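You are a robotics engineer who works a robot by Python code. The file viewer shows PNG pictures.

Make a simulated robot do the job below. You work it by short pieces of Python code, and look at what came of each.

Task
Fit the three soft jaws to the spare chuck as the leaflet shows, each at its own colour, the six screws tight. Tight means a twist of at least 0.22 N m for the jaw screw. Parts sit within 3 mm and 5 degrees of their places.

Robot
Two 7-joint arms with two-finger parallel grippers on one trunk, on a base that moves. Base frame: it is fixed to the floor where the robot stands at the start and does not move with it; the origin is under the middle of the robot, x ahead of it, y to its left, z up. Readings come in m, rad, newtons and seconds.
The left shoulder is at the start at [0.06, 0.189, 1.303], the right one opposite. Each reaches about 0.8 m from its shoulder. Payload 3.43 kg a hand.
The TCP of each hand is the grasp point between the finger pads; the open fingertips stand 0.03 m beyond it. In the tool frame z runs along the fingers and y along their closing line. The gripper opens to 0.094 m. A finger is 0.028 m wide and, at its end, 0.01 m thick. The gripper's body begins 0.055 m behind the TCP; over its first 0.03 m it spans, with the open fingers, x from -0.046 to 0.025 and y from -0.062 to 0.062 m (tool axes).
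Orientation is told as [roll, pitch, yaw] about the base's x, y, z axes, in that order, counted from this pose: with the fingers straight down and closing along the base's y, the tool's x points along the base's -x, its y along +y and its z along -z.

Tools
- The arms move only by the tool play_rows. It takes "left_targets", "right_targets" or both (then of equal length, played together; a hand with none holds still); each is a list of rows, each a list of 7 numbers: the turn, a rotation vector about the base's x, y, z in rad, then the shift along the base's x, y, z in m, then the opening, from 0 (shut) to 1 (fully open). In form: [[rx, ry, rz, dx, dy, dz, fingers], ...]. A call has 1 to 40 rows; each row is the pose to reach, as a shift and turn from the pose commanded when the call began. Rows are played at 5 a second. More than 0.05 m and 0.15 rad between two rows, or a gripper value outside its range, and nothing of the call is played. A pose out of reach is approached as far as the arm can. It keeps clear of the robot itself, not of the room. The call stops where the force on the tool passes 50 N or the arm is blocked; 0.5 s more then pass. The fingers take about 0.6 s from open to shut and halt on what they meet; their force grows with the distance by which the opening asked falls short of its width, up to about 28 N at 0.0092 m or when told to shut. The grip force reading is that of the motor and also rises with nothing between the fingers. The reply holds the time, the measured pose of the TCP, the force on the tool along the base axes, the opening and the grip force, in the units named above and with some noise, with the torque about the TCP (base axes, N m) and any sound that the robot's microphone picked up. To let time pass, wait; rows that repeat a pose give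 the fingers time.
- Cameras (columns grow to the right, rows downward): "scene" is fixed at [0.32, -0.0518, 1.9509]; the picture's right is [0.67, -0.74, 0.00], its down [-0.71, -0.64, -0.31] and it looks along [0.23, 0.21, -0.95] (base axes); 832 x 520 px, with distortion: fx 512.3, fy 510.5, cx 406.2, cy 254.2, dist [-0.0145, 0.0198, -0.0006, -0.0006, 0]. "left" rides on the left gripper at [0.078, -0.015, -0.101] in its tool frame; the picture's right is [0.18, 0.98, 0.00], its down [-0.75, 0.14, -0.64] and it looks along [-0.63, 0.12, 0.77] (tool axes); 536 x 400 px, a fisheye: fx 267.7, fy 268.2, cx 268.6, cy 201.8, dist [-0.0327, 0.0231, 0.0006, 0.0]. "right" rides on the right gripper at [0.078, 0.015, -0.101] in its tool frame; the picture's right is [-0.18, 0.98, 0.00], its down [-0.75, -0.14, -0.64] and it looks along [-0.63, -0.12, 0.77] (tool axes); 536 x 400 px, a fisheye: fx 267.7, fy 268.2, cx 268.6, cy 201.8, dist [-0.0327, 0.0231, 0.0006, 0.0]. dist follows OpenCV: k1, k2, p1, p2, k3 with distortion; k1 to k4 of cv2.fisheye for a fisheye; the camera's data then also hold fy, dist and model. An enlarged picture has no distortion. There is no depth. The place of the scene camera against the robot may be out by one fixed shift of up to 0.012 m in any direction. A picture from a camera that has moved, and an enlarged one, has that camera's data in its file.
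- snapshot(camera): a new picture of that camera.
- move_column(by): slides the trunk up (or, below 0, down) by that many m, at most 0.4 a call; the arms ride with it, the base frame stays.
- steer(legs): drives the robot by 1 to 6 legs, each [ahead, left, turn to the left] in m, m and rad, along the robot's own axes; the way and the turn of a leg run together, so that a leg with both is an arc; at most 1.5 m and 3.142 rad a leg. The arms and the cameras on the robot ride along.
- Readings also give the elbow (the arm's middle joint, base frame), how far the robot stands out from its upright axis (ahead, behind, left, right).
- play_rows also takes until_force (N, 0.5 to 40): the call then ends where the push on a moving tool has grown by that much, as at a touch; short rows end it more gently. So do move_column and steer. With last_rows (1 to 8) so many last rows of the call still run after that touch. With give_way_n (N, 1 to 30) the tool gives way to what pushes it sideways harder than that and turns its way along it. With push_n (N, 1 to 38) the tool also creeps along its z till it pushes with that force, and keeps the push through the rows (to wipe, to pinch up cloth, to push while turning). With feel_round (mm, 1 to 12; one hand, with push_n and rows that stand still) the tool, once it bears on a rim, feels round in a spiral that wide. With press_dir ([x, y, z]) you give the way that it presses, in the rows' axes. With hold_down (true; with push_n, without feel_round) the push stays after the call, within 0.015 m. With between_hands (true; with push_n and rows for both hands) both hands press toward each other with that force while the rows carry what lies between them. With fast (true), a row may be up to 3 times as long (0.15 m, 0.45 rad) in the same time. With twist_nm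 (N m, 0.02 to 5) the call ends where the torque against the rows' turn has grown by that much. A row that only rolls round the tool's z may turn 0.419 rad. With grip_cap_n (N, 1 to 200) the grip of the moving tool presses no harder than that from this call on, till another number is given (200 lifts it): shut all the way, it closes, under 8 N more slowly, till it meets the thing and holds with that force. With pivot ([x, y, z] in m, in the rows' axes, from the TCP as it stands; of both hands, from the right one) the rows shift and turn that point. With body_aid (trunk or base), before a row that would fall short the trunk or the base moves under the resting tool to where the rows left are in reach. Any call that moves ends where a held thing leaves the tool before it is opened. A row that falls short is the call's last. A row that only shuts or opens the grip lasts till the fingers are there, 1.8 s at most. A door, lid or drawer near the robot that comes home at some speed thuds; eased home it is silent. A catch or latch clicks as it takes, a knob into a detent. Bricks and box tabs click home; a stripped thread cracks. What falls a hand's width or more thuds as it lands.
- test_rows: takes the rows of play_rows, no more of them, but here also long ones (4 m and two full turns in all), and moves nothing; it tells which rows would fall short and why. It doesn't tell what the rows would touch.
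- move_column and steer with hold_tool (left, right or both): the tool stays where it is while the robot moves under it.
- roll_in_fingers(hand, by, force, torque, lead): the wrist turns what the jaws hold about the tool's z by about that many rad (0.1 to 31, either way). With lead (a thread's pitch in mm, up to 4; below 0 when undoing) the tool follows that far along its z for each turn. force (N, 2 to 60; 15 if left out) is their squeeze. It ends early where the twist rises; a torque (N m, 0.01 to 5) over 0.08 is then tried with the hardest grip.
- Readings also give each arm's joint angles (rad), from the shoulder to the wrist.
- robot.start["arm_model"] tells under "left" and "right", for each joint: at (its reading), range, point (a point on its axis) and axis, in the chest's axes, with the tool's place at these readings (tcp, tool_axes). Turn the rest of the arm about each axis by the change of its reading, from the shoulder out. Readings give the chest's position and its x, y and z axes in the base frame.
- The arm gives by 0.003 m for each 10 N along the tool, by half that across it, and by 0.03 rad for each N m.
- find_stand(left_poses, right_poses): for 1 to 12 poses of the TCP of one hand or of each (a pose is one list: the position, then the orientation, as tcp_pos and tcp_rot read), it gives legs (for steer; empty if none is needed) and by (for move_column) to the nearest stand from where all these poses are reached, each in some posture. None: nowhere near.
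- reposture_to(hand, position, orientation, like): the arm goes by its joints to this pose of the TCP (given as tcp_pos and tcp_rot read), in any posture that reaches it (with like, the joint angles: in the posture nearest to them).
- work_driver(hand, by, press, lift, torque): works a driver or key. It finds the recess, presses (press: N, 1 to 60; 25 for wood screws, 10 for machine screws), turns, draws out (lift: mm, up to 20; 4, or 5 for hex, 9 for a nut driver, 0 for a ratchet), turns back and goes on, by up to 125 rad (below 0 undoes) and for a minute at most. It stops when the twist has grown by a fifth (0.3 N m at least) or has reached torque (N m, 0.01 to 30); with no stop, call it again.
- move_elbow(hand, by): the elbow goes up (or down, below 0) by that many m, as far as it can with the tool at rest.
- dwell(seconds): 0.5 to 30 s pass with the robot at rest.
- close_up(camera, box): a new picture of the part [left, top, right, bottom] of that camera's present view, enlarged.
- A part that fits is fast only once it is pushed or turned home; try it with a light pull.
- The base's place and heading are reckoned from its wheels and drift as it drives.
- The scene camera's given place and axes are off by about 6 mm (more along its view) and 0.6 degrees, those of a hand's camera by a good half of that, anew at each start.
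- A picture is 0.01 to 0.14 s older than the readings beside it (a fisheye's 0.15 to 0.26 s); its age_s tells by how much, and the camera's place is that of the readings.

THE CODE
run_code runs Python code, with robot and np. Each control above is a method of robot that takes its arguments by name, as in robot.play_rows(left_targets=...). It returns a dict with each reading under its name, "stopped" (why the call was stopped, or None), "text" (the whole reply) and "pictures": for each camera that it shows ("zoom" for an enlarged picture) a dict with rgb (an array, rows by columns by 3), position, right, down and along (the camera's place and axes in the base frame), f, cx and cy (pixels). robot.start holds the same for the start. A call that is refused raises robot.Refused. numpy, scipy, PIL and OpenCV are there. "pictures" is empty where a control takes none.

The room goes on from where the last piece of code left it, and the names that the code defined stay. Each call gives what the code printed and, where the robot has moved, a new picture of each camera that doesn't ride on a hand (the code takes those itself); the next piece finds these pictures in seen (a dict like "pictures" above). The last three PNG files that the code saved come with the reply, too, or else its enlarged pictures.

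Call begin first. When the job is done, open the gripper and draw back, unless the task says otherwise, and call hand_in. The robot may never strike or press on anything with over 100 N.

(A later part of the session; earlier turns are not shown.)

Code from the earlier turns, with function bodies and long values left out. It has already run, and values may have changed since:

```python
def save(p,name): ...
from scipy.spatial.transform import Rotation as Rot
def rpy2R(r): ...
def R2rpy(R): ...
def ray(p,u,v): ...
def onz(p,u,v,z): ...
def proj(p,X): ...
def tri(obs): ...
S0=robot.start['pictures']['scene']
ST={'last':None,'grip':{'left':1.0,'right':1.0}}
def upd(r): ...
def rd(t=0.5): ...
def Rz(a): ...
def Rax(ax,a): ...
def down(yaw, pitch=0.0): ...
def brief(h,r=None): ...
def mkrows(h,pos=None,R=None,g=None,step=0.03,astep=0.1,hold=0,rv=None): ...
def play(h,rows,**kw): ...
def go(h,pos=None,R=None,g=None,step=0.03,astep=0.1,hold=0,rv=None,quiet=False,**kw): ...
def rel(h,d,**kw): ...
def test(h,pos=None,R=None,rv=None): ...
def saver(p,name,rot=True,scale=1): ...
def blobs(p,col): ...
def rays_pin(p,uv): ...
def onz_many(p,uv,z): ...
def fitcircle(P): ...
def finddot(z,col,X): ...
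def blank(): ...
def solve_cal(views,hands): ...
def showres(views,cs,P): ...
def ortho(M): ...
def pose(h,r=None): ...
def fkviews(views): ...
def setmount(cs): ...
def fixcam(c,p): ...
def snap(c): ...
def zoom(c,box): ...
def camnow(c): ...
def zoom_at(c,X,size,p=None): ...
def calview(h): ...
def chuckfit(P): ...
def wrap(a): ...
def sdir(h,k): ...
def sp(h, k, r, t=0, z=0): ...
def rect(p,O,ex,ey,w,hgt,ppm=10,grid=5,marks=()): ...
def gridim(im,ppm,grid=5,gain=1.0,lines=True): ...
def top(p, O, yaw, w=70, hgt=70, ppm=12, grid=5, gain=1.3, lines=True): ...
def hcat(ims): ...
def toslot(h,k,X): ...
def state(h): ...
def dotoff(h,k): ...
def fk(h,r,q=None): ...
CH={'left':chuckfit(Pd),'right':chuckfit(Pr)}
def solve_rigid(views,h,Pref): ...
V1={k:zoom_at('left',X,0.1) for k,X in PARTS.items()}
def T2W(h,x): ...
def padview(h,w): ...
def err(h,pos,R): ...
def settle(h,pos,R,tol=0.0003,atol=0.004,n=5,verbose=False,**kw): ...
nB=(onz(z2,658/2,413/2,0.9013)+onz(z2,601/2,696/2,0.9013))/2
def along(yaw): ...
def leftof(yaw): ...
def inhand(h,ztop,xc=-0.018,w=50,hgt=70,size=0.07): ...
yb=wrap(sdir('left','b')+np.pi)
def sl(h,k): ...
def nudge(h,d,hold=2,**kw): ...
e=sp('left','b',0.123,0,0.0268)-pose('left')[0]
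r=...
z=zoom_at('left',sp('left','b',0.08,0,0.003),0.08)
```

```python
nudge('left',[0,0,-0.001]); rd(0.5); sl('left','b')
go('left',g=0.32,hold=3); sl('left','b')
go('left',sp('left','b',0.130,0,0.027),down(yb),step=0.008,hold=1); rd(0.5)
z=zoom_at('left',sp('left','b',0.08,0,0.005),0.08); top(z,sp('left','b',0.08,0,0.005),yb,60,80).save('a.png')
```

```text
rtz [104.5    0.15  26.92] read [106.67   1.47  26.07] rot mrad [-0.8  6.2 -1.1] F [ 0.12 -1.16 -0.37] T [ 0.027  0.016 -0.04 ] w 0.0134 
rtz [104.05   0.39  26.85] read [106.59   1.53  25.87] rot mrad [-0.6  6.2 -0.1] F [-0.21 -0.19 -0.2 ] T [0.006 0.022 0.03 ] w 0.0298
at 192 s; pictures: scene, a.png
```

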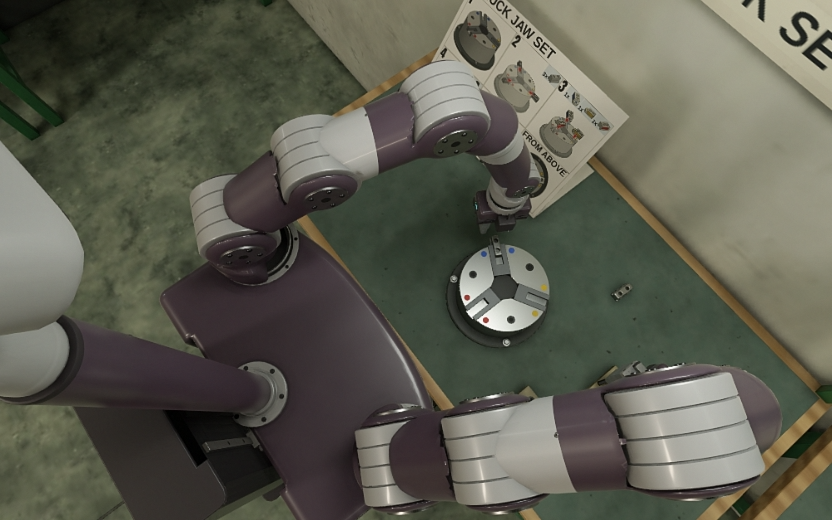

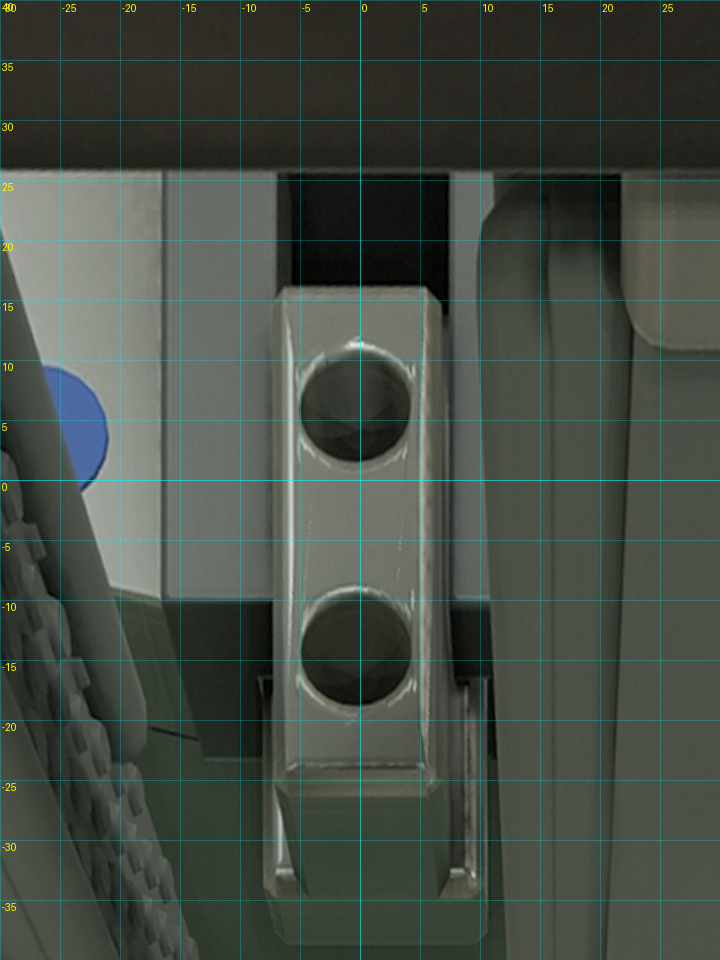

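```python
def pushhome(h,k):
    y=wrap(sdir(h,k)+np.pi)
    go(h,sp(h,k,0.128,0,0.020),down(y),g=0.06,step=0.004,hold=3); rd(0.5); sl(h,k)
    r=go(h,sp(h,k,0.106,0,0.020),down(y),step=0.003,until_force=6); sl(h,k)
    if not r['stopped']:
        r=rel(h,along(y)*0.008,step=0.0007,until_force=5); rd(0.5); sl(h,k)
    rel(h,-along(y)*0.008,step=0.004)
    go(h,sp(h,k,0.11,0,0.065),down(y),step=0.015)
    go(h,sp(h,k,0.03,0,0.06),down(y),g=0.6,hold=2); rd(0.6)
    z=zoom_at(h,sp(h,k,0.067,0,0.005),0.08); top(z,sp(h,k,0.067,0,0.005),y,60,70).save('a.png'); return z
zb3=pushhome('left','b')
```

```text
rtz [128.55  -0.66  19.13] read [132.14   1.08  17.37] rot mrad [-2.6 -2.4 -1. ] F [-0.36  0.14 -0.04] T [ 0.036 -0.005  0.   ] w 0.0051 
rtz [105.74   0.34  20.24] read [109.     0.5   18.17] rot mrad [-4.4 -1.5 -2.8] F [ 0.61  0.4  -0.3 ] T [ 0.027  0.016 -0.03 ] w 0.0051 
STOPPED stopped in row 12 (left hand): the force on the tool changed by as much as was asked; the commanded pose now lies on the row's line, as far along as the tool got
rtz [101.58  -0.1   19.63] read [103.92   1.2   17.97] rot mrad [-2.4 -1.9 -1.8] F [ 1.16 -0.04  0.34] T [ 0.007  0.008 -0.03 ] w 0.0051
at 202 s; pictures: scene, a.png
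```

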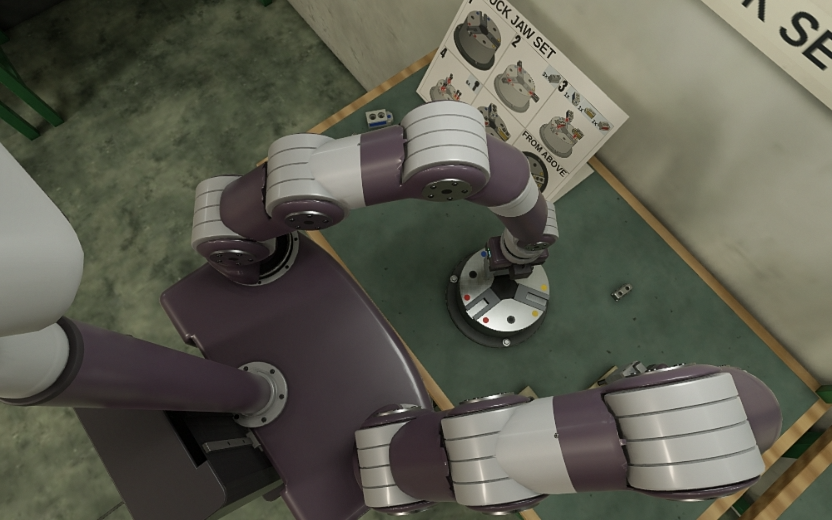

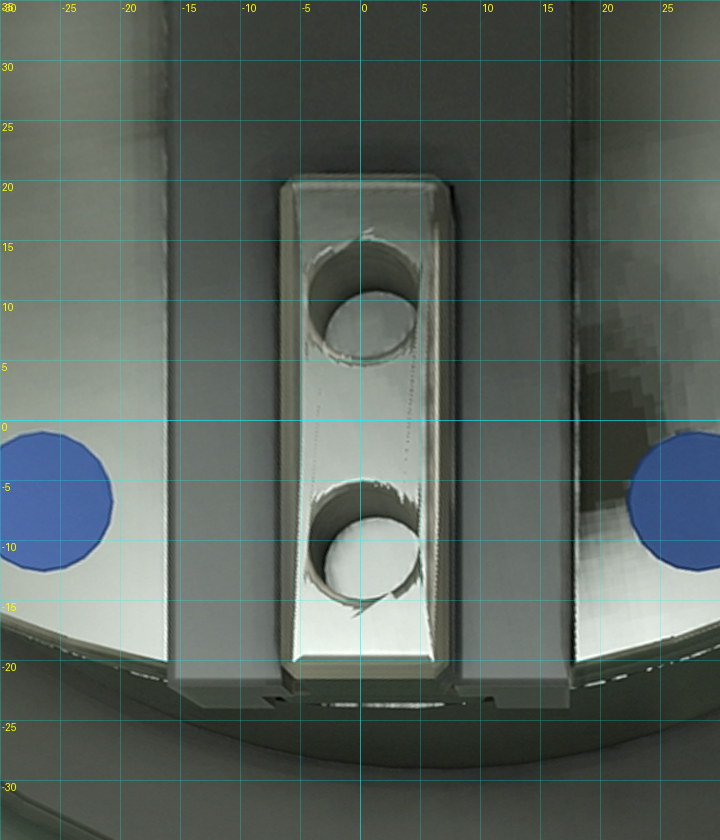

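```python
yr=wrap(sdir('left','r')+np.pi)
go('left',sp('left','r',0.05,0,0.09),down(yr),hold=1)
print(test('left',sp('left','r',0.142,0,0.06),down(yr))); print(test('left',sp('left','r',0.142,0,0.02),down(yr)))
h1=onz(V1['nA'],224,276,0.9013); h2=onz(V1['nA'],206,352,0.9013); nA=(h1+h2)/2; yA=np.arctan2(*(h2-h1)[[1,0]]); print(nA,yA,np.linalg.norm(h1-h2))
go('left',[0.62,0.2,1.08],down(yA))
go('left',nA-along(yA)*0.005+[0,0,0.075],down(yA),hold=3); rd(0.6)
save(snap('left'),'a.png'); zA=zoom_at('left',nA,0.07); top(zA,nA,yA,50,60,14).save('b.png')
```

```text
left hand would fall short: row 4 (row 4: the arm would meet the robot's body; short by 0.016 m and 0.0 rad; the last pose is in reach with the trunk moved by 0.05 m; with body_aid the robot looks for a place from which the rows are in reach)
left hand would fall short: row 4 (row 4: the arm would meet the robot's body; short by 0.019 m and 0.0 rad; the last pose is in reach with the trunk moved by 0.05 m; with body_aid the robot looks for a place from which the rows are in reach)
[0.6941 0.4308 0.9013] 0.19688616117541133 0.020414499844088614
at 213 s; pictures: scene, a.png, b.png
```

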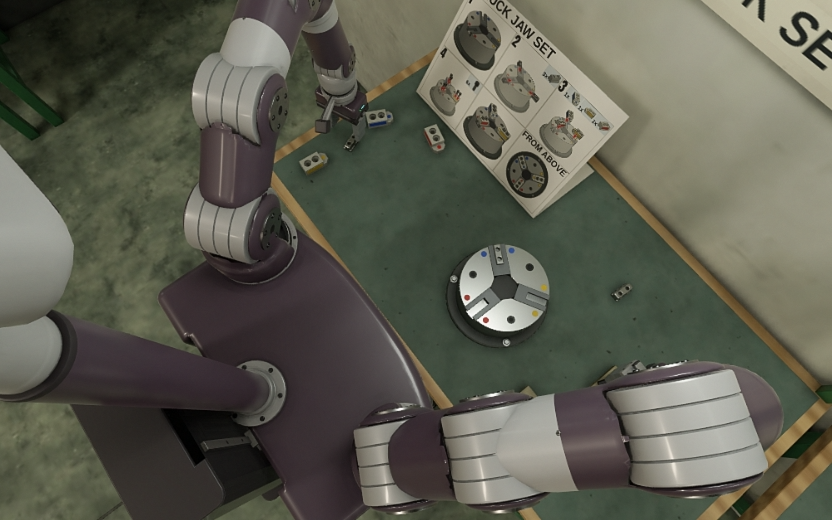

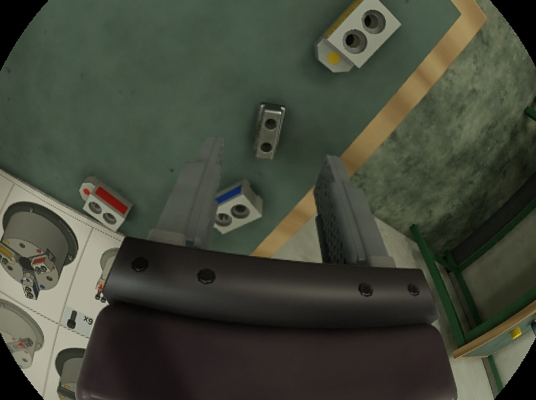

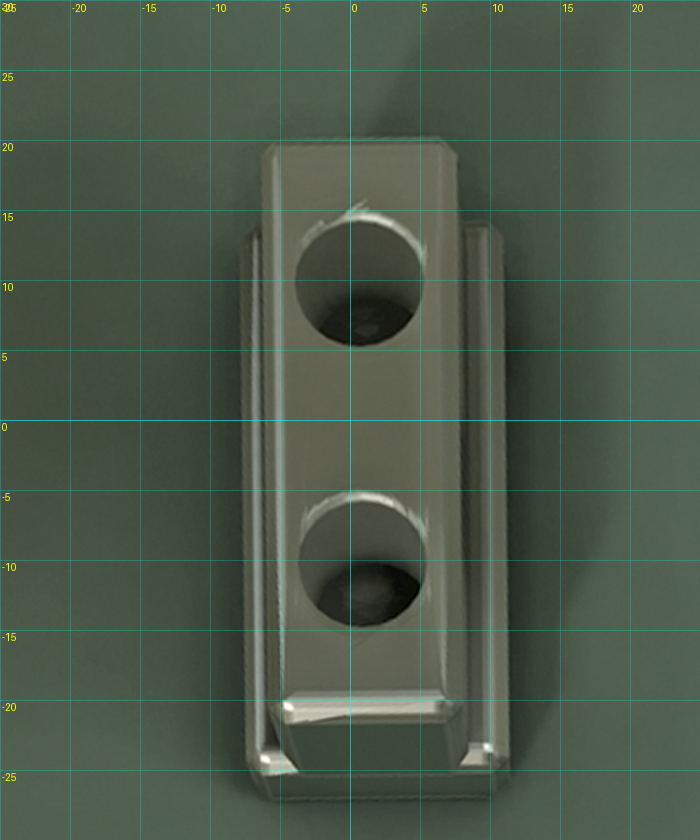

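```python
def adj(X,yaw,right=0,up=0): return X-leftof(yaw)*right/1000+along(yaw)*up/1000
nA=adj(nA,yA,0.75,-0.05); yA+=0.012
def picknut(h,n,y,off):
    gp=n+along(y)*off+[0,0,0.0205]
    go(h,gp+[0,0,0.028],down(y),g=0.36,step=0.015,hold=2); rd(0.4)
    go(h,gp+[0,0,0.014],down(y),step=0.005,hold=2); rd(0.4); print(err(h,gp+[0,0,0.014],down(y)))
    r=go(h,gp,down(y),step=0.004,hold=2,until_force=5); rd(0.4); print(err(h,gp,down(y)))
    if r['stopped']: return
    go(h,g=0.2,hold=1); go(h,g=0.0,hold=3); rd(0.5); brief(h); p,R=pose(h)
    nt=R.T@(n-p); print('nut top centre in tool',nt)
    rel(h,[0,0,0.03],step=0.01,hold=1); rd(0.5); brief(h)
    im,z=inhand(h,nt[2],xc=-off); im.save('a.png'); return nt
ntA=picknut('left',nA,yA,0.018)
```

```text
Traceback (most recent call last):
  File "code39", line 14, in <module>
    ntA=picknut('left',nA,yA,0.018)
  File "code39", line 6, in picknut
    go(h,gp+[0,0,0.028],down(y),g=0.36,step=0.015,hold=2); rd(0.4)
                                                           ~~^^^^^
  File "code7", line 6, in rd
    def rd(t=0.5): return upd(robot.dwell(seconds=t))
                              ~~~~~~~~~~~^^^^^^^^^^^
Refused: 0.4 is not a number from 0.5 to 30
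at 214 s; pictures: scene
```

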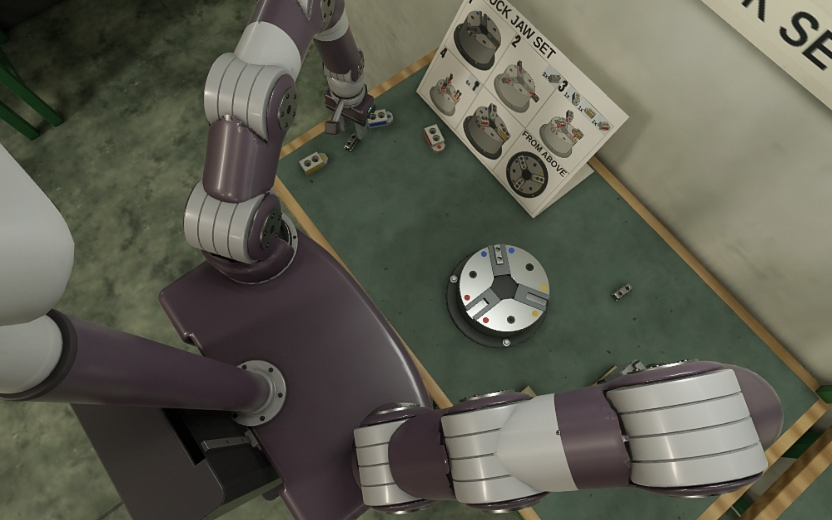

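```python
def rd(t=0.5): return upd(robot.dwell(seconds=max(t,0.5)))
rd()
ntA=picknut('left',nA,yA,0.018)
```

```text
(array([-0.0008, -0.0004,  0.0007]), array([0.0018, 0.0039, 0.0037]))
(array([ 0.0006, -0.0006, -0.0002]), array([-0.001 , -0.0039, -0.007 ]))
left pos [0.7137 0.4355 0.9209] rot [0.002 0.006 0.213] F [0.6, -0.2, 0.6] [0.21, -0.13, -0.07] T [-0.02, 0.02, 0.02] w 0.0136 gf 28.0 stop None
nut top centre in tool [ 0.0172 -0.      0.0208]
left pos [0.7131 0.4348 0.9485] rot [0.002 0.006 0.212] F [0.1, 0.8, -0.7] [0.46, -0.07, -1.22] T [0.02, -0.06, -0.02] w 0.0136 gf 28.2 stop None
at 224 s; pictures: scene, a.png
```

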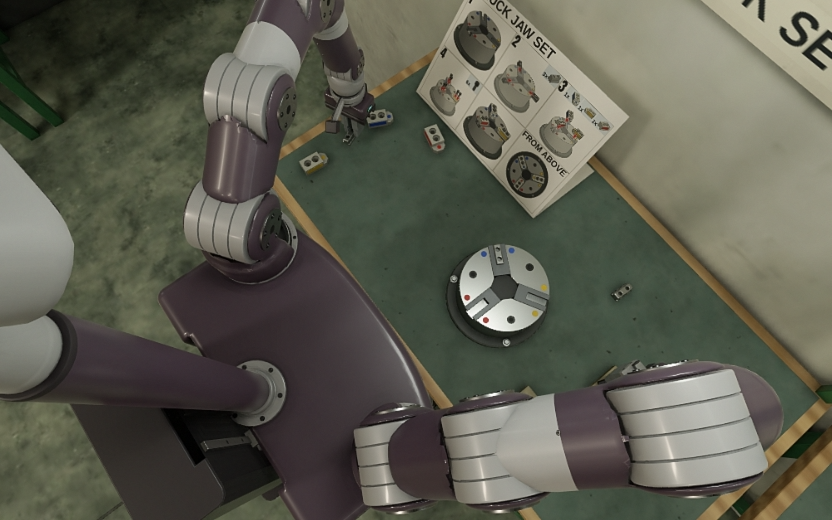

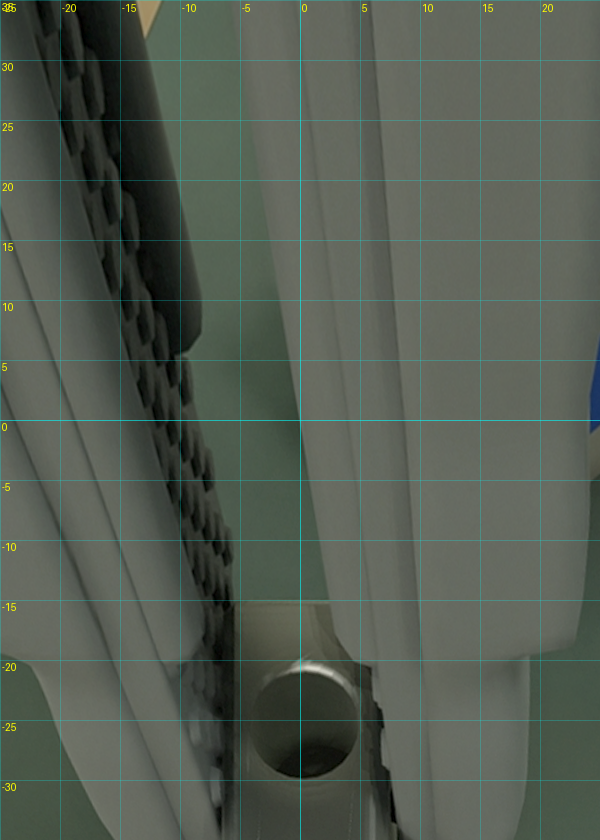

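```python
def sl(h,k):
    r=ST['last']; p,R=pose(h); a=sdir(h,k); F=np.array(r.get(h+'_mean force',r[h+'_wrist_force'])); T=np.array(r[h+'_wrist_torque'])
    B=np.array([[np.cos(a),np.sin(a),0],[np.sin(a),-np.cos(a),0],[0,0,1]])
    rv=min((Rot.from_matrix(R@down(a+d).T).as_rotvec() for d in (0,np.pi)),key=np.linalg.norm)
    print('rtz',np.round(toslot(h,k,p),2),'rot mrad',np.round(B@rv*1000,1),'F',np.round(B@F,2),'T',np.round(B@T,3),'w',r[h+'_gripper_width'],(r['stopped'] or '')[:40])
yr2=sdir('left','r')-2*np.pi
rel('left',[0,0,0.08]); go('left',[0.62,0.2,1.06],down(-1.5))
pos=sp('left','r',0.1144,0,0.075); print(test('left',pos,down(yr2)))
go('left',pos,down(yr2),hold=1); print(ST['last']['left_joint angles'])
print(test('left',sp('left','r',0.142,0,0.02),down(yr2)))
go('left',sp('left','r',0.1144,0,0.048),down(yr2),step=0.01,hold=2); rd(0.6); sl('left','r')
r=rel('left',[0,0,-0.010],step=0.0005,until_force=3); sl('left','r'); rd(0.6); sl('left','r')
z=zoom_at('left',sp('left','r',0.075),0.08); saver(z,'a.png',scale=2,rot=False)
```

```text
every row is in reach
[-0.887, 0.572, 0.379, 1.901, -0.005, 0.29, -2.25]
every row is in reach
rtz [116.22   0.9   49.86] rot mrad [-4.2  1.1  4.1] F [ 0.33 -0.02 -1.29] T [-0.049  0.009  0.02 ] w 0.0136 
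STOPPED stopped in row 18 (left hand): the force on the tool changed by as much as was asked; the commanded pose now lies on the row's line, as far along as the tool got
rtz [114.51  -0.12  43.29] rot mrad [-1.3 -1.8  2.1] F [ 0.06 -0.22  0.1 ] T [-0.008  0.012  0.01 ] w 0.0136 stopped in row 18 (left hand): the force
rtz [114.89   1.6   42.75] rot mrad [-3.6  0.2  3.1] F [ 0.16  0.23 -0.31] T [-0.008  0.012  0.01 ] w 0.0136
at 240 s; pictures: scene, a.png
```

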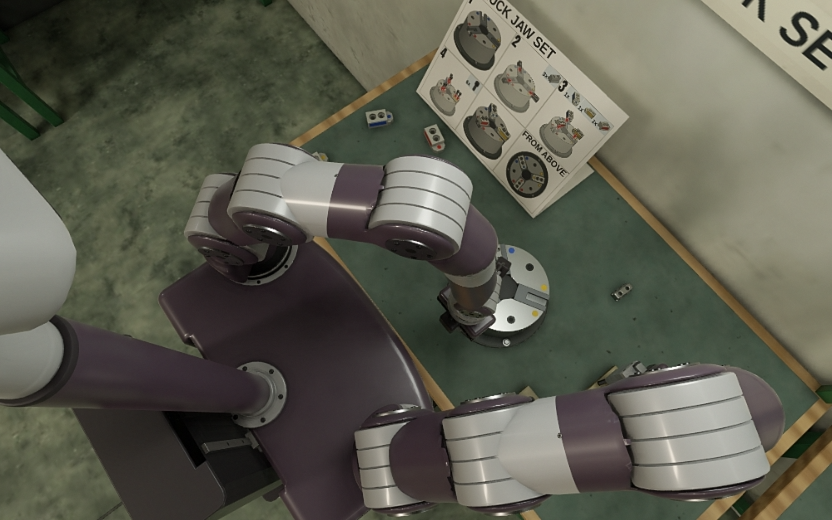

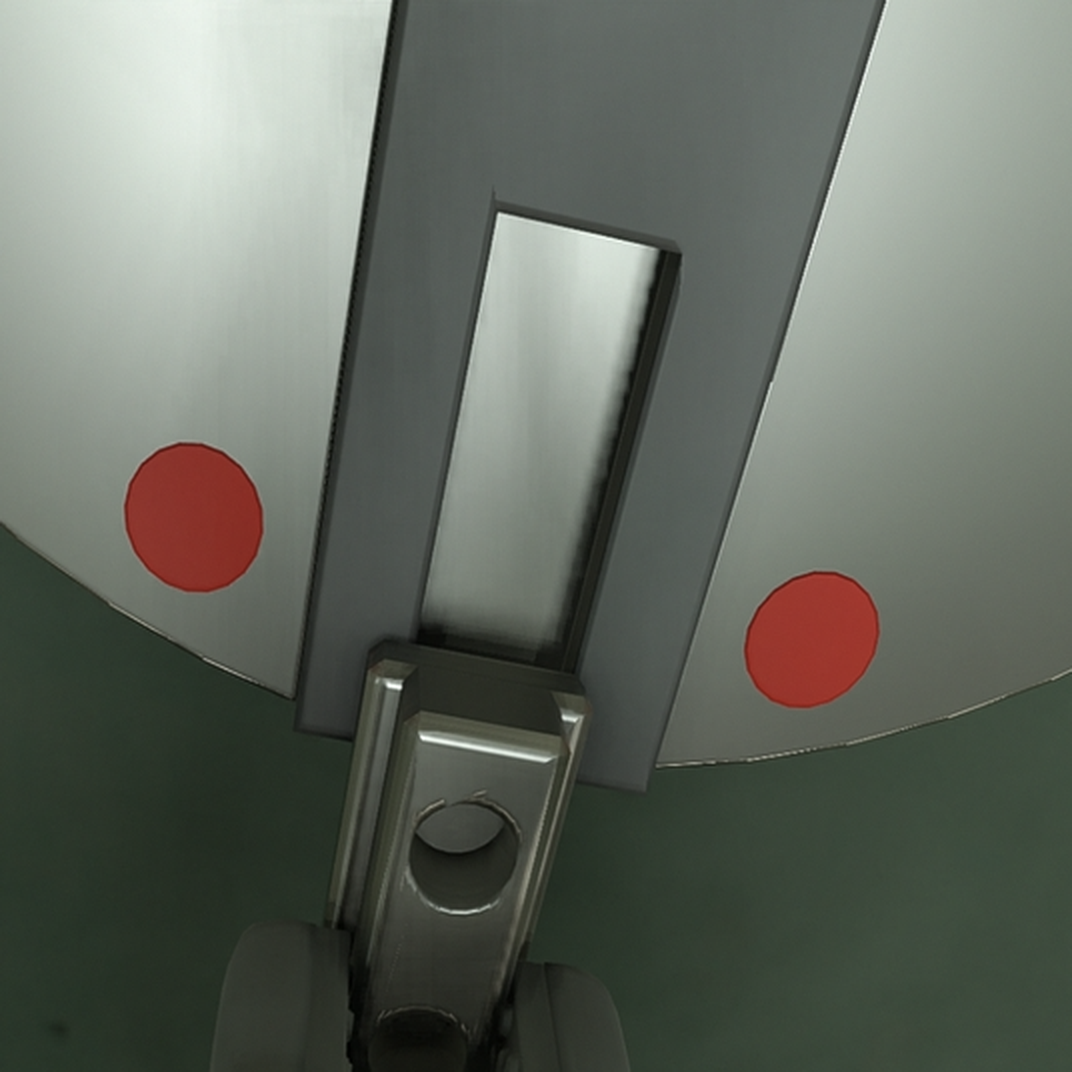

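```python
def premouth(h,k,y,zi):
    rel(h,[0,0,0.004],step=0.004)
    go(h,sp(h,k,0.141,0,zi+0.019),down(y),step=0.01,hold=1)
    go(h,sp(h,k,0.141,0,zi),down(y),step=0.008,hold=2); rd(0.5); sl(h,k)
    go(h,sp(h,k,0.135,0,zi),down(y),step=0.003,hold=2); rd(0.5); sl(h,k)
    go(h,sp(h,k,0.130,0,zi),down(y),step=0.003,hold=2); rd(0.5); sl(h,k)
    z=zoom_at(h,sp(h,k,0.09,0,0.003),0.06); yy=sdir(h,k)+np.pi
    hcat([top(z,sp(h,k,0.09,0,zz),yy,50,60) for zz in (0.002,0.005)]).save('a.png')
premouth('left','r',yr2,0.0272)
```

```text
rtz [141.23   1.22  27.06] rot mrad [-3.5  0.2  4. ] F [ 0.22  0.22 -0.77] T [-0.014  0.033 -0.03 ] w 0.0136 
rtz [136.82   0.22  26.84] rot mrad [ 1.8  2.2 -4.3] F [-0.17 -0.03 -0.9 ] T [0.012 0.008 0.03 ] w 0.0136 
rtz [128.69  -1.23  27.81] rot mrad [ 3.5  1.3 -1.4] F [-0.28 -0.02 -0.17] T [0.041 0.002 0.04 ] w 0.0136
at 247 s; pictures: scene, a.png
```

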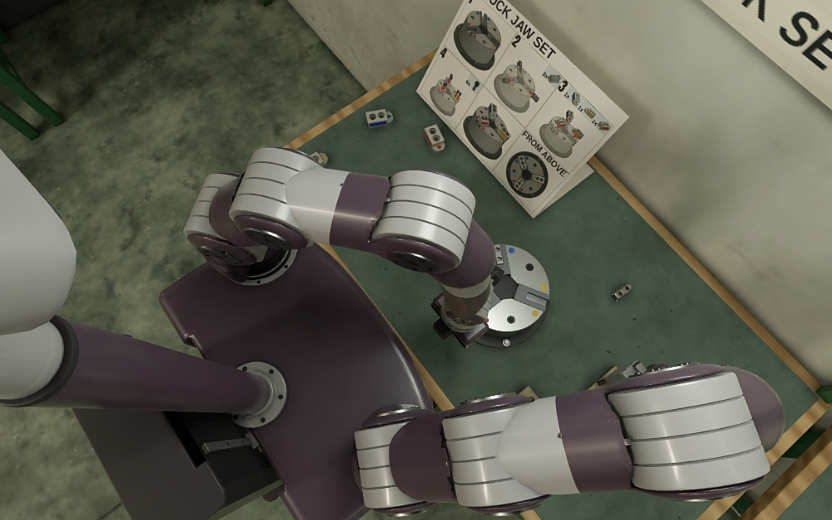

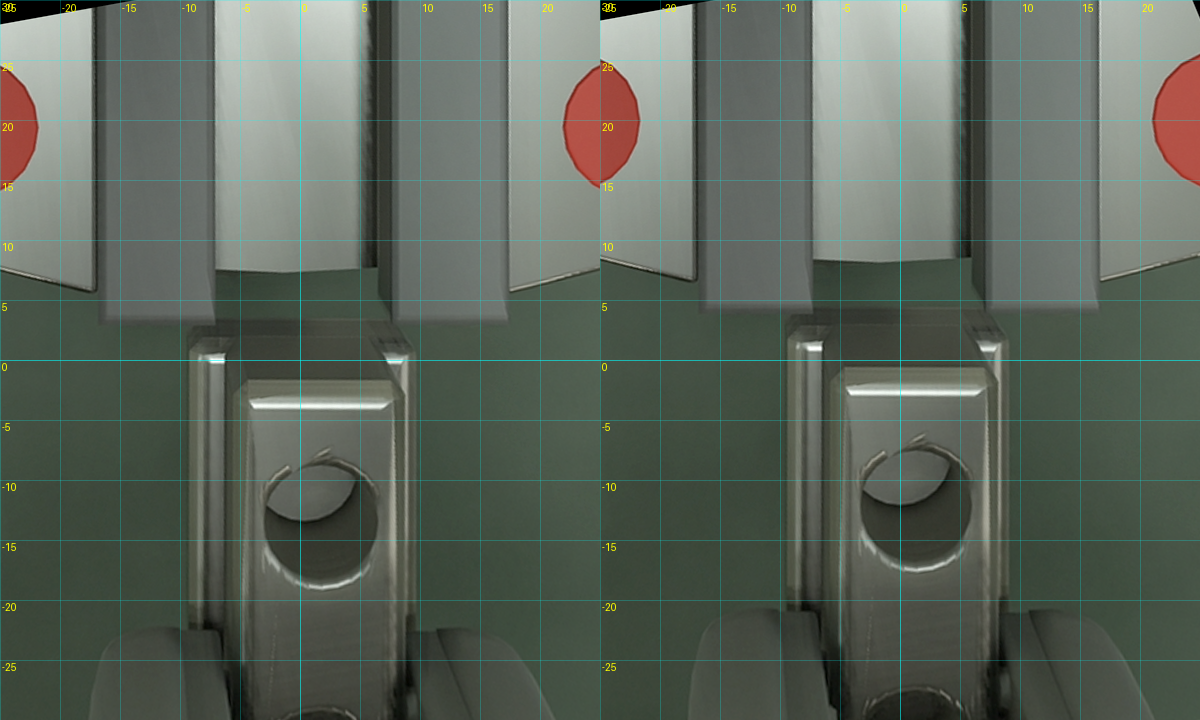

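```python
def slotvec(h,k,r,t,z): return sp(h,k,r/1000,t/1000,z/1000)-CH[h][0]
def align_tz(h,k,t,z,tol=0.45,n=5,gain=0.7):
    for i in range(n):
        c=toslot(h,k,pose(h)[0]); dt,dz=t-c[1],z-c[2]
        if abs(dt)<tol and abs(dz)<tol: break
        nudge(h,slotvec(h,k,0,dt*gain,dz*gain)); rd(0.5); sl(h,k)
def slidein(h,k,zi,rend,rmid=122):
    c=toslot(h,k,pose(h)[0])
    r=rel(h,slotvec(h,k,rmid-c[0],0,0),step=0.001,hold=1,until_force=6); rd(0.5); sl(h,k)
    if r['stopped']: return False
    c=toslot(h,k,pose(h)[0])
    r=rel(h,slotvec(h,k,rend-c[0],0,0),step=0.002,hold=1,until_force=6); rd(0.5); sl(h,k)
    return not r['stopped']
align_tz('left','r',0,27.2)
ok=slidein('left','r',27.2,104)
z=zoom_at('left',sp('left','r',0.075),0.08); saver(z,'a.png',scale=2,rot=False)
```

```text
rtz [129.41   0.77  27.37] rot mrad [ 1.1  3.  -3.3] F [-0.14 -0.02 -1.13] T [ 0.01  -0.002  0.03 ] w 0.0136 
rtz [128.83   0.01  26.68] rot mrad [ 1.9  2.4 -3.3] F [ 0.35 -0.16 -0.64] T [ 0.006 -0.022  0.03 ] w 0.0136 
rtz [128.83   0.01  26.68] rot mrad [ 1.9  2.4 -3.3] F [ 0.09 -0.24 -1.08] T [ 0.02  -0.004  0.   ] w 0.0136 
rtz [128.83   0.01  26.68] rot mrad [ 1.9  2.4 -3.3] F [ 0.26 -0.05 -1.18] T [ 0.014 -0.033 -0.01 ] w 0.0136 
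rtz [129.99   0.37  27.39] rot mrad [ 1.1  2.9 -3.3] F [-0.4  -0.64 -0.76] T [ 0.016 -0.023  0.01 ] w 0.0136 
rtz [121.27   0.65  27.94] rot mrad [ 1.4  3.3 -3.4] F [-0.21 -0.12 -1.42] T [-0.006  0.022  0.01 ] w 0.0136 
rtz [103.72   0.2   27.25] rot mrad [ 3.1 -1.  -1.2] F [ 0.08  0.18 -0.77] T [-0.02   0.004  0.01 ] w 0.0136
at 258 s; pictures: scene, a.png
```

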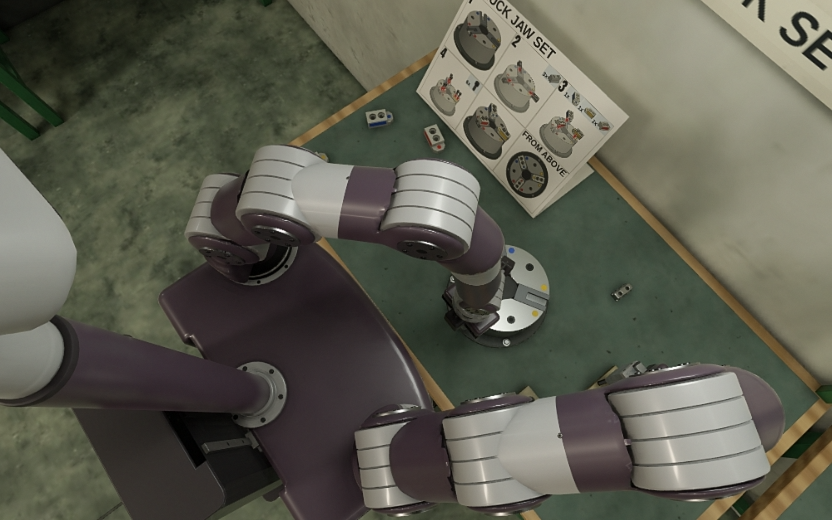

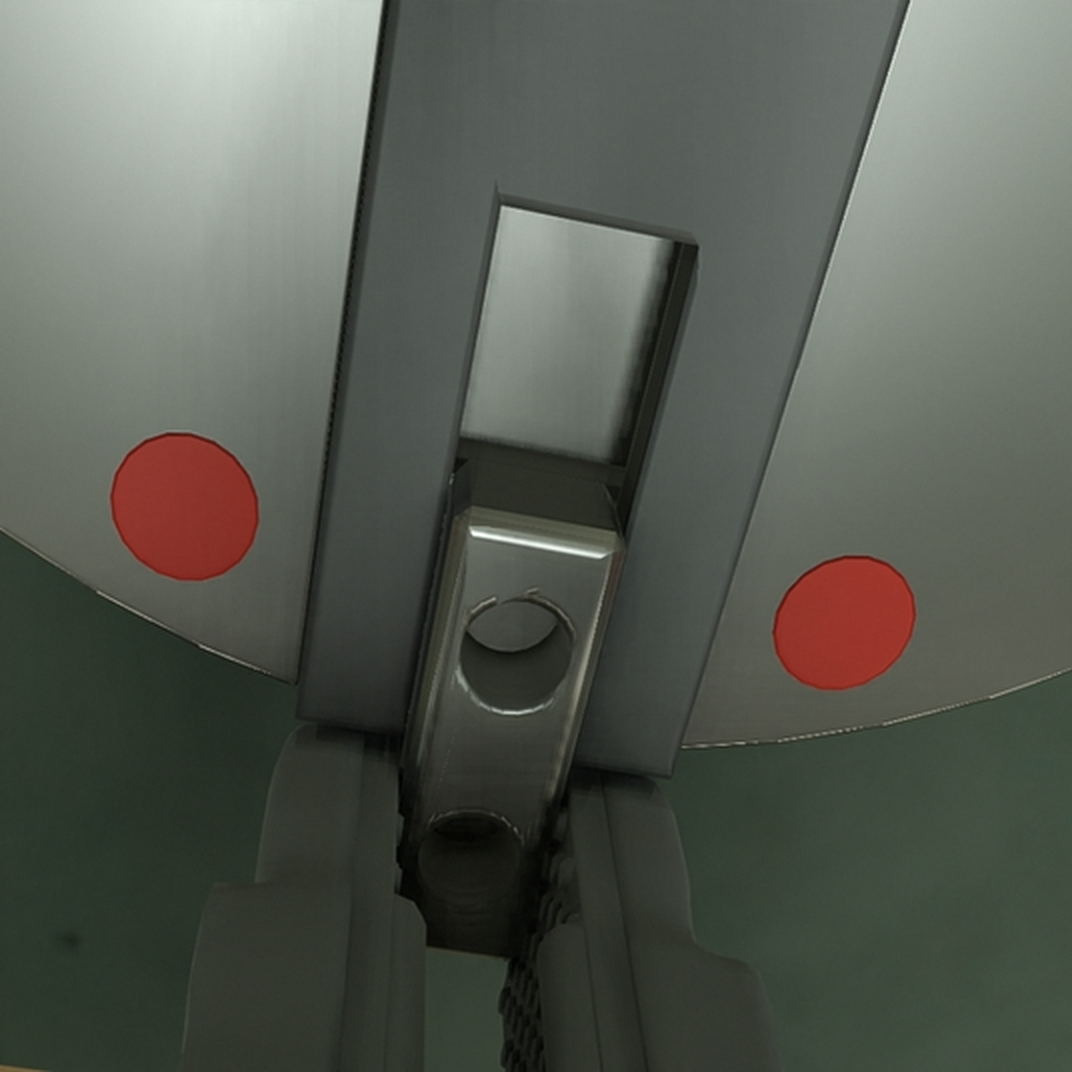

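```python
def pushhome(h,k,y):
    inw=-along(sdir(h,k))
    go(h,g=0.32,hold=3)
    go(h,sp(h,k,0.130,0,0.027),down(y),step=0.008,hold=1); rd(0.5)
    go(h,sp(h,k,0.128,0,0.020),down(y),g=0.06,step=0.004,hold=3); rd(0.5); sl(h,k)
    r=go(h,sp(h,k,0.106,0,0.020),down(y),step=0.003,until_force=6); sl(h,k)
    if not r['stopped']:
        r=rel(h,inw*0.009,step=0.0007,until_force=5); rd(0.5); sl(h,k)
    rel(h,-inw*0.008,step=0.004)
    go(h,sp(h,k,0.11,0,0.065),down(y),step=0.015)
    rr=0.03 if along(y)@inw>0 else 0.115
    go(h,sp(h,k,rr,0,0.06),down(y),g=0.6,hold=2); rd(0.6)
    z=zoom_at(h,sp(h,k,0.067,0,0.005),0.08); top(z,sp(h,k,0.067,0,0.005),sdir(h,k)+np.pi,60,70).save('a.png'); return z
zr3=pushhome('left','r',yr2)
```

```text
rtz [127.85  -1.67  20.29] rot mrad [ 0.5  0.5 -2.2] F [ 0.23 -0.26  0.  ] T [ 0.018 -0.014 -0.02 ] w 0.0049 
rtz [106.04   1.71  20.24] rot mrad [ 0.1  1.5 -2.2] F [ 0.81 -0.56  0.  ] T [-0.037  0.017  0.   ] w 0.0049 
STOPPED stopped in row 9 (left hand): the force on the tool changed by as much as was asked; the commanded pose now lies on the row's line, as far along as the tool got
rtz [101.43   1.06  21.33] rot mrad [ 0.8  0.7 -1.2] F [ 0.75  0.37 -0.28] T [-0.016  0.023  0.04 ] w 0.0049
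at 271 s; pictures: scene, a.png
```

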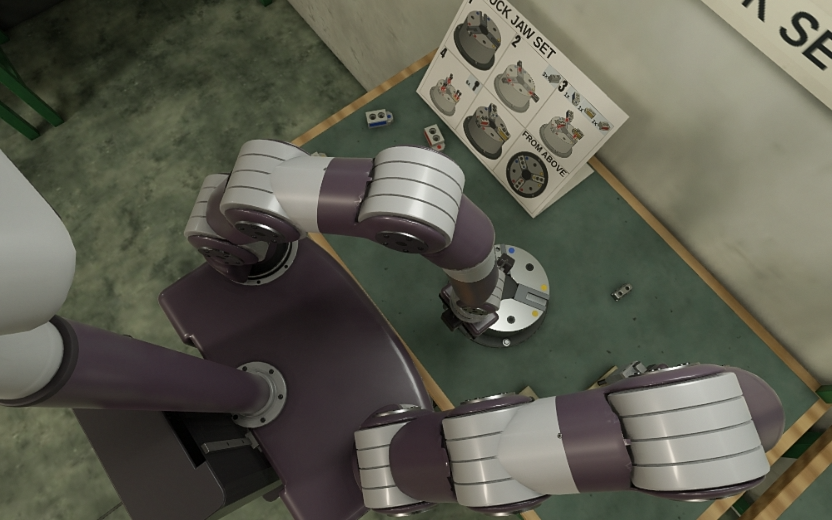

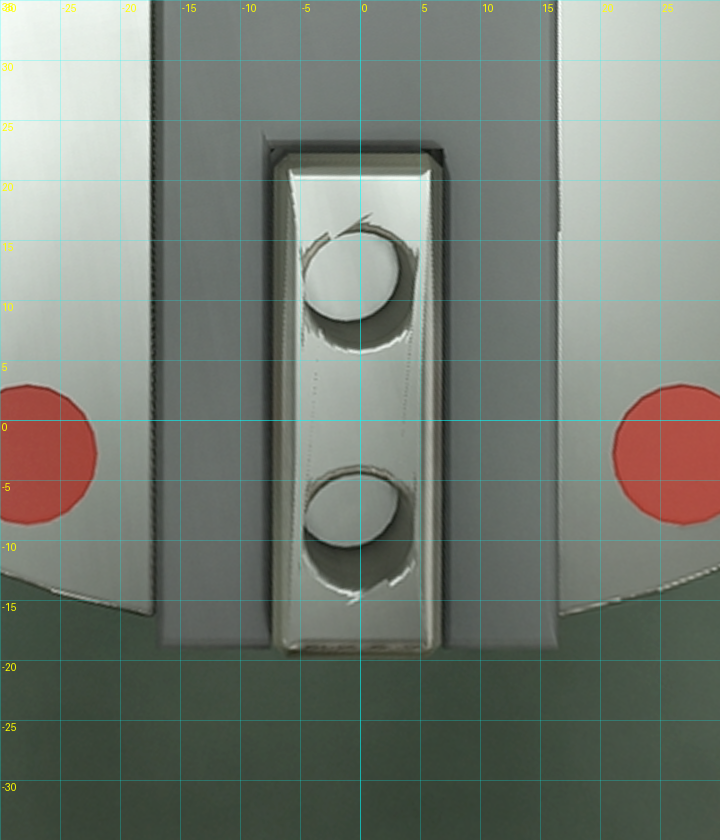

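```python
go('left',[0.60,0.10,1.08],down(-1.8)); go('left',[0.62,0.36,1.08],down(-0.3),g=1.0)
rd(); p=snap('right'); save(p,'a.png')
a=onz(S0,615.5,296.5,0.90); b=onz(S0,629,287,0.90); print(a,b,np.arctan2(*(b-a)[[1,0]]))
print('scene offset',onz(S0,451,174,0.9013)-nB, onz(S0,505,287,0.9734)-CH['left'][0])
```

```text
[ 0.803  -0.2107  0.9   ] [ 0.8394 -0.2202  0.9   ] -0.2547825016393775
scene offset [0.0044 0.0282 0.    ] [ 0.0098  0.0257 -0.    ]
at 278 s; pictures: scene, a.png
```

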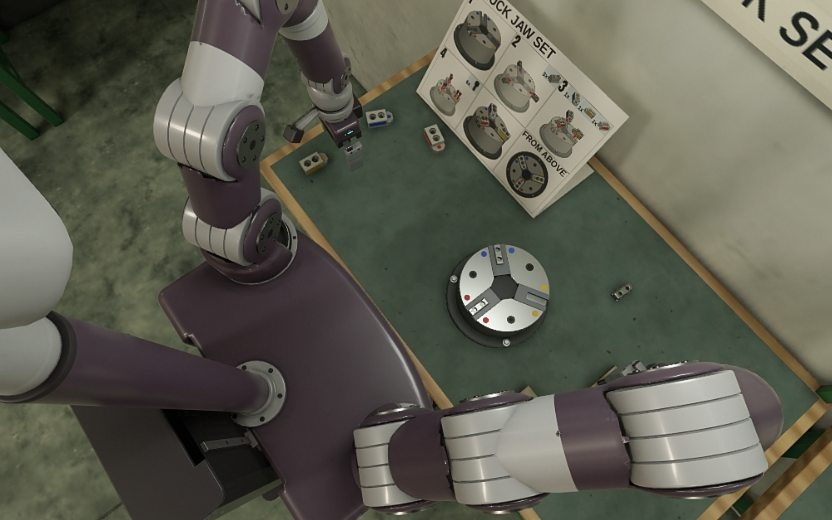

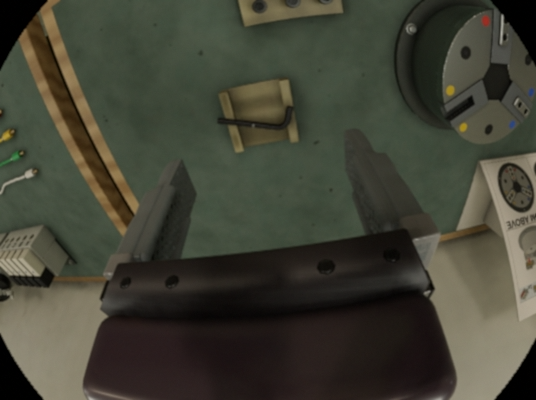

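```python
KEY0=onz(p,262,122,0.91); print(KEY0); VK1=zoom_at('right',KEY0,0.14); saver(VK1,'c.png',scale=2)
nC=np.array([0.811,-0.24,0.9013]); yC=-0.25
print(test('right',nC-along(yC)*0.018+[0,0,0.02],down(yC)))
pos=nC-along(yC)*0.025+[0,0,0.075]; print(test('right',pos,down(yC)))
go('right',pos,down(yC),hold=3); rd(0.6); print(ST['last']['right_joint angles'],ST['last']['trunk travel left (down, up)'])
save(snap('right'),'a.png'); zC=zoom_at('right',nC,0.08); top(zC,nC,yC,60,70,12).save('b.png')
```

```text
[ 0.6233 -0.3525  0.91  ]
every row is in reach
every row is in reach
[0.068, 1.323, -0.065, 1.145, 0.0, 0.735, -0.01] [-0.875, 0.115]
at 282 s; pictures: scene, c.png, a.png, b.png
```

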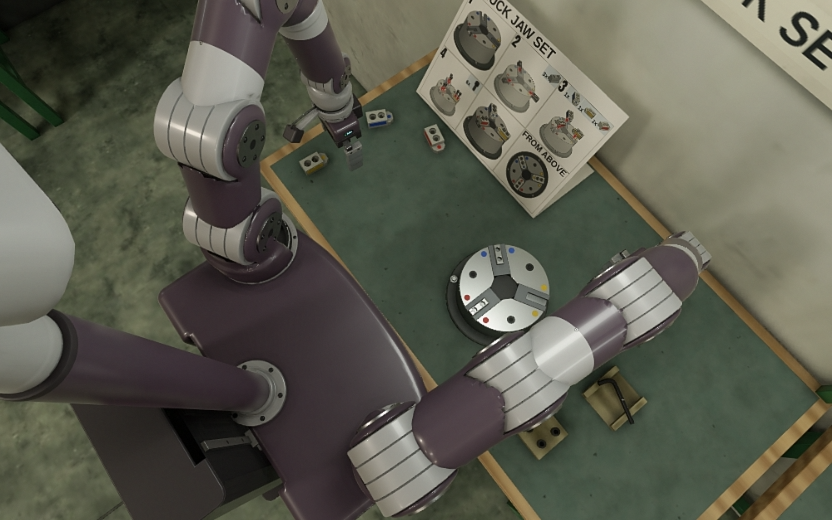

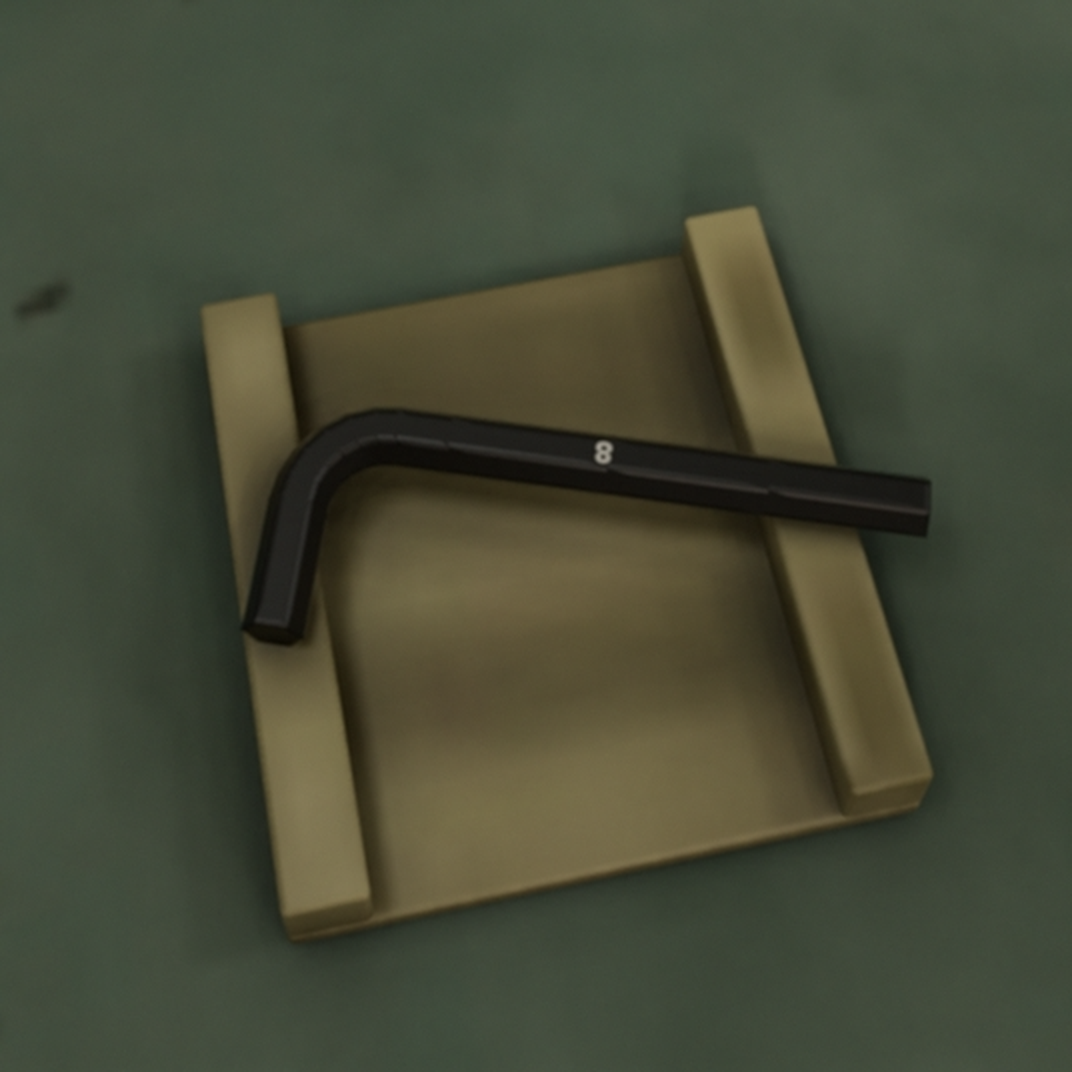

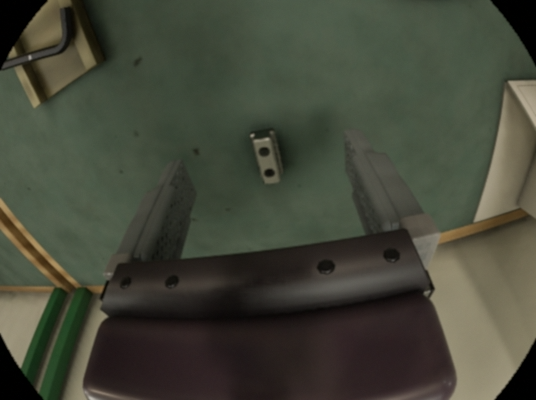

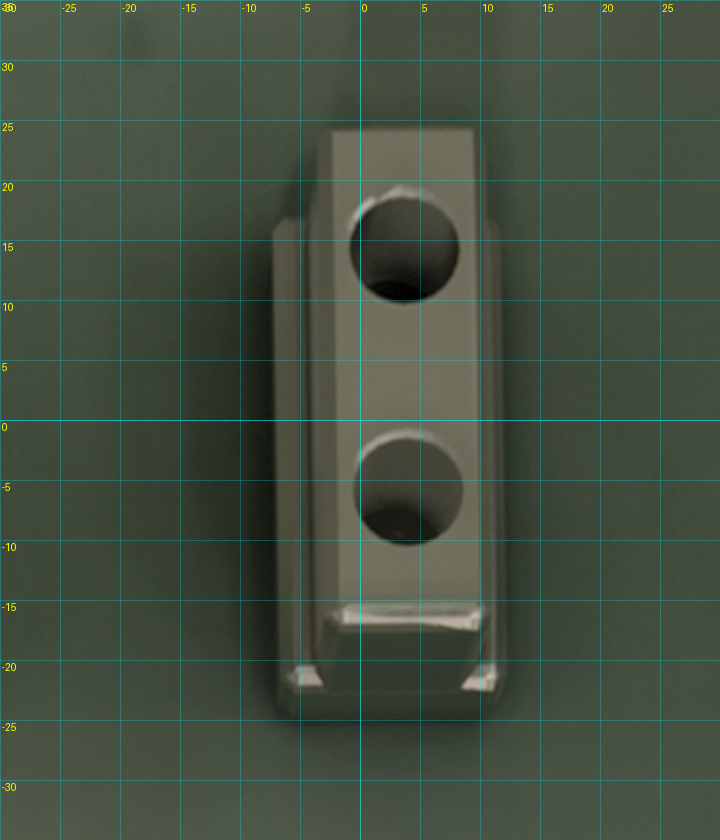

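```python
nC=adj(nC,yC,3.85,4.15); yC+=0.015
go('right',nC-along(yC)*0.018+[0,0,0.045],down(yC),g=0.15,hold=3); rd(0.6)
z=zoom_at('right',T2W('right',[0,0,0.015]),0.07); p,R=pose('right')
hcat([gridim(rect(z,T2W('right',[0.014,0,0.01]),-R[:,1],-R[:,2],50,70,12),12,gain=1.6),top(z,nC,yC,50,70,12)]).save('a.png')
```

```text
at 283 s; pictures: scene, a.png
```

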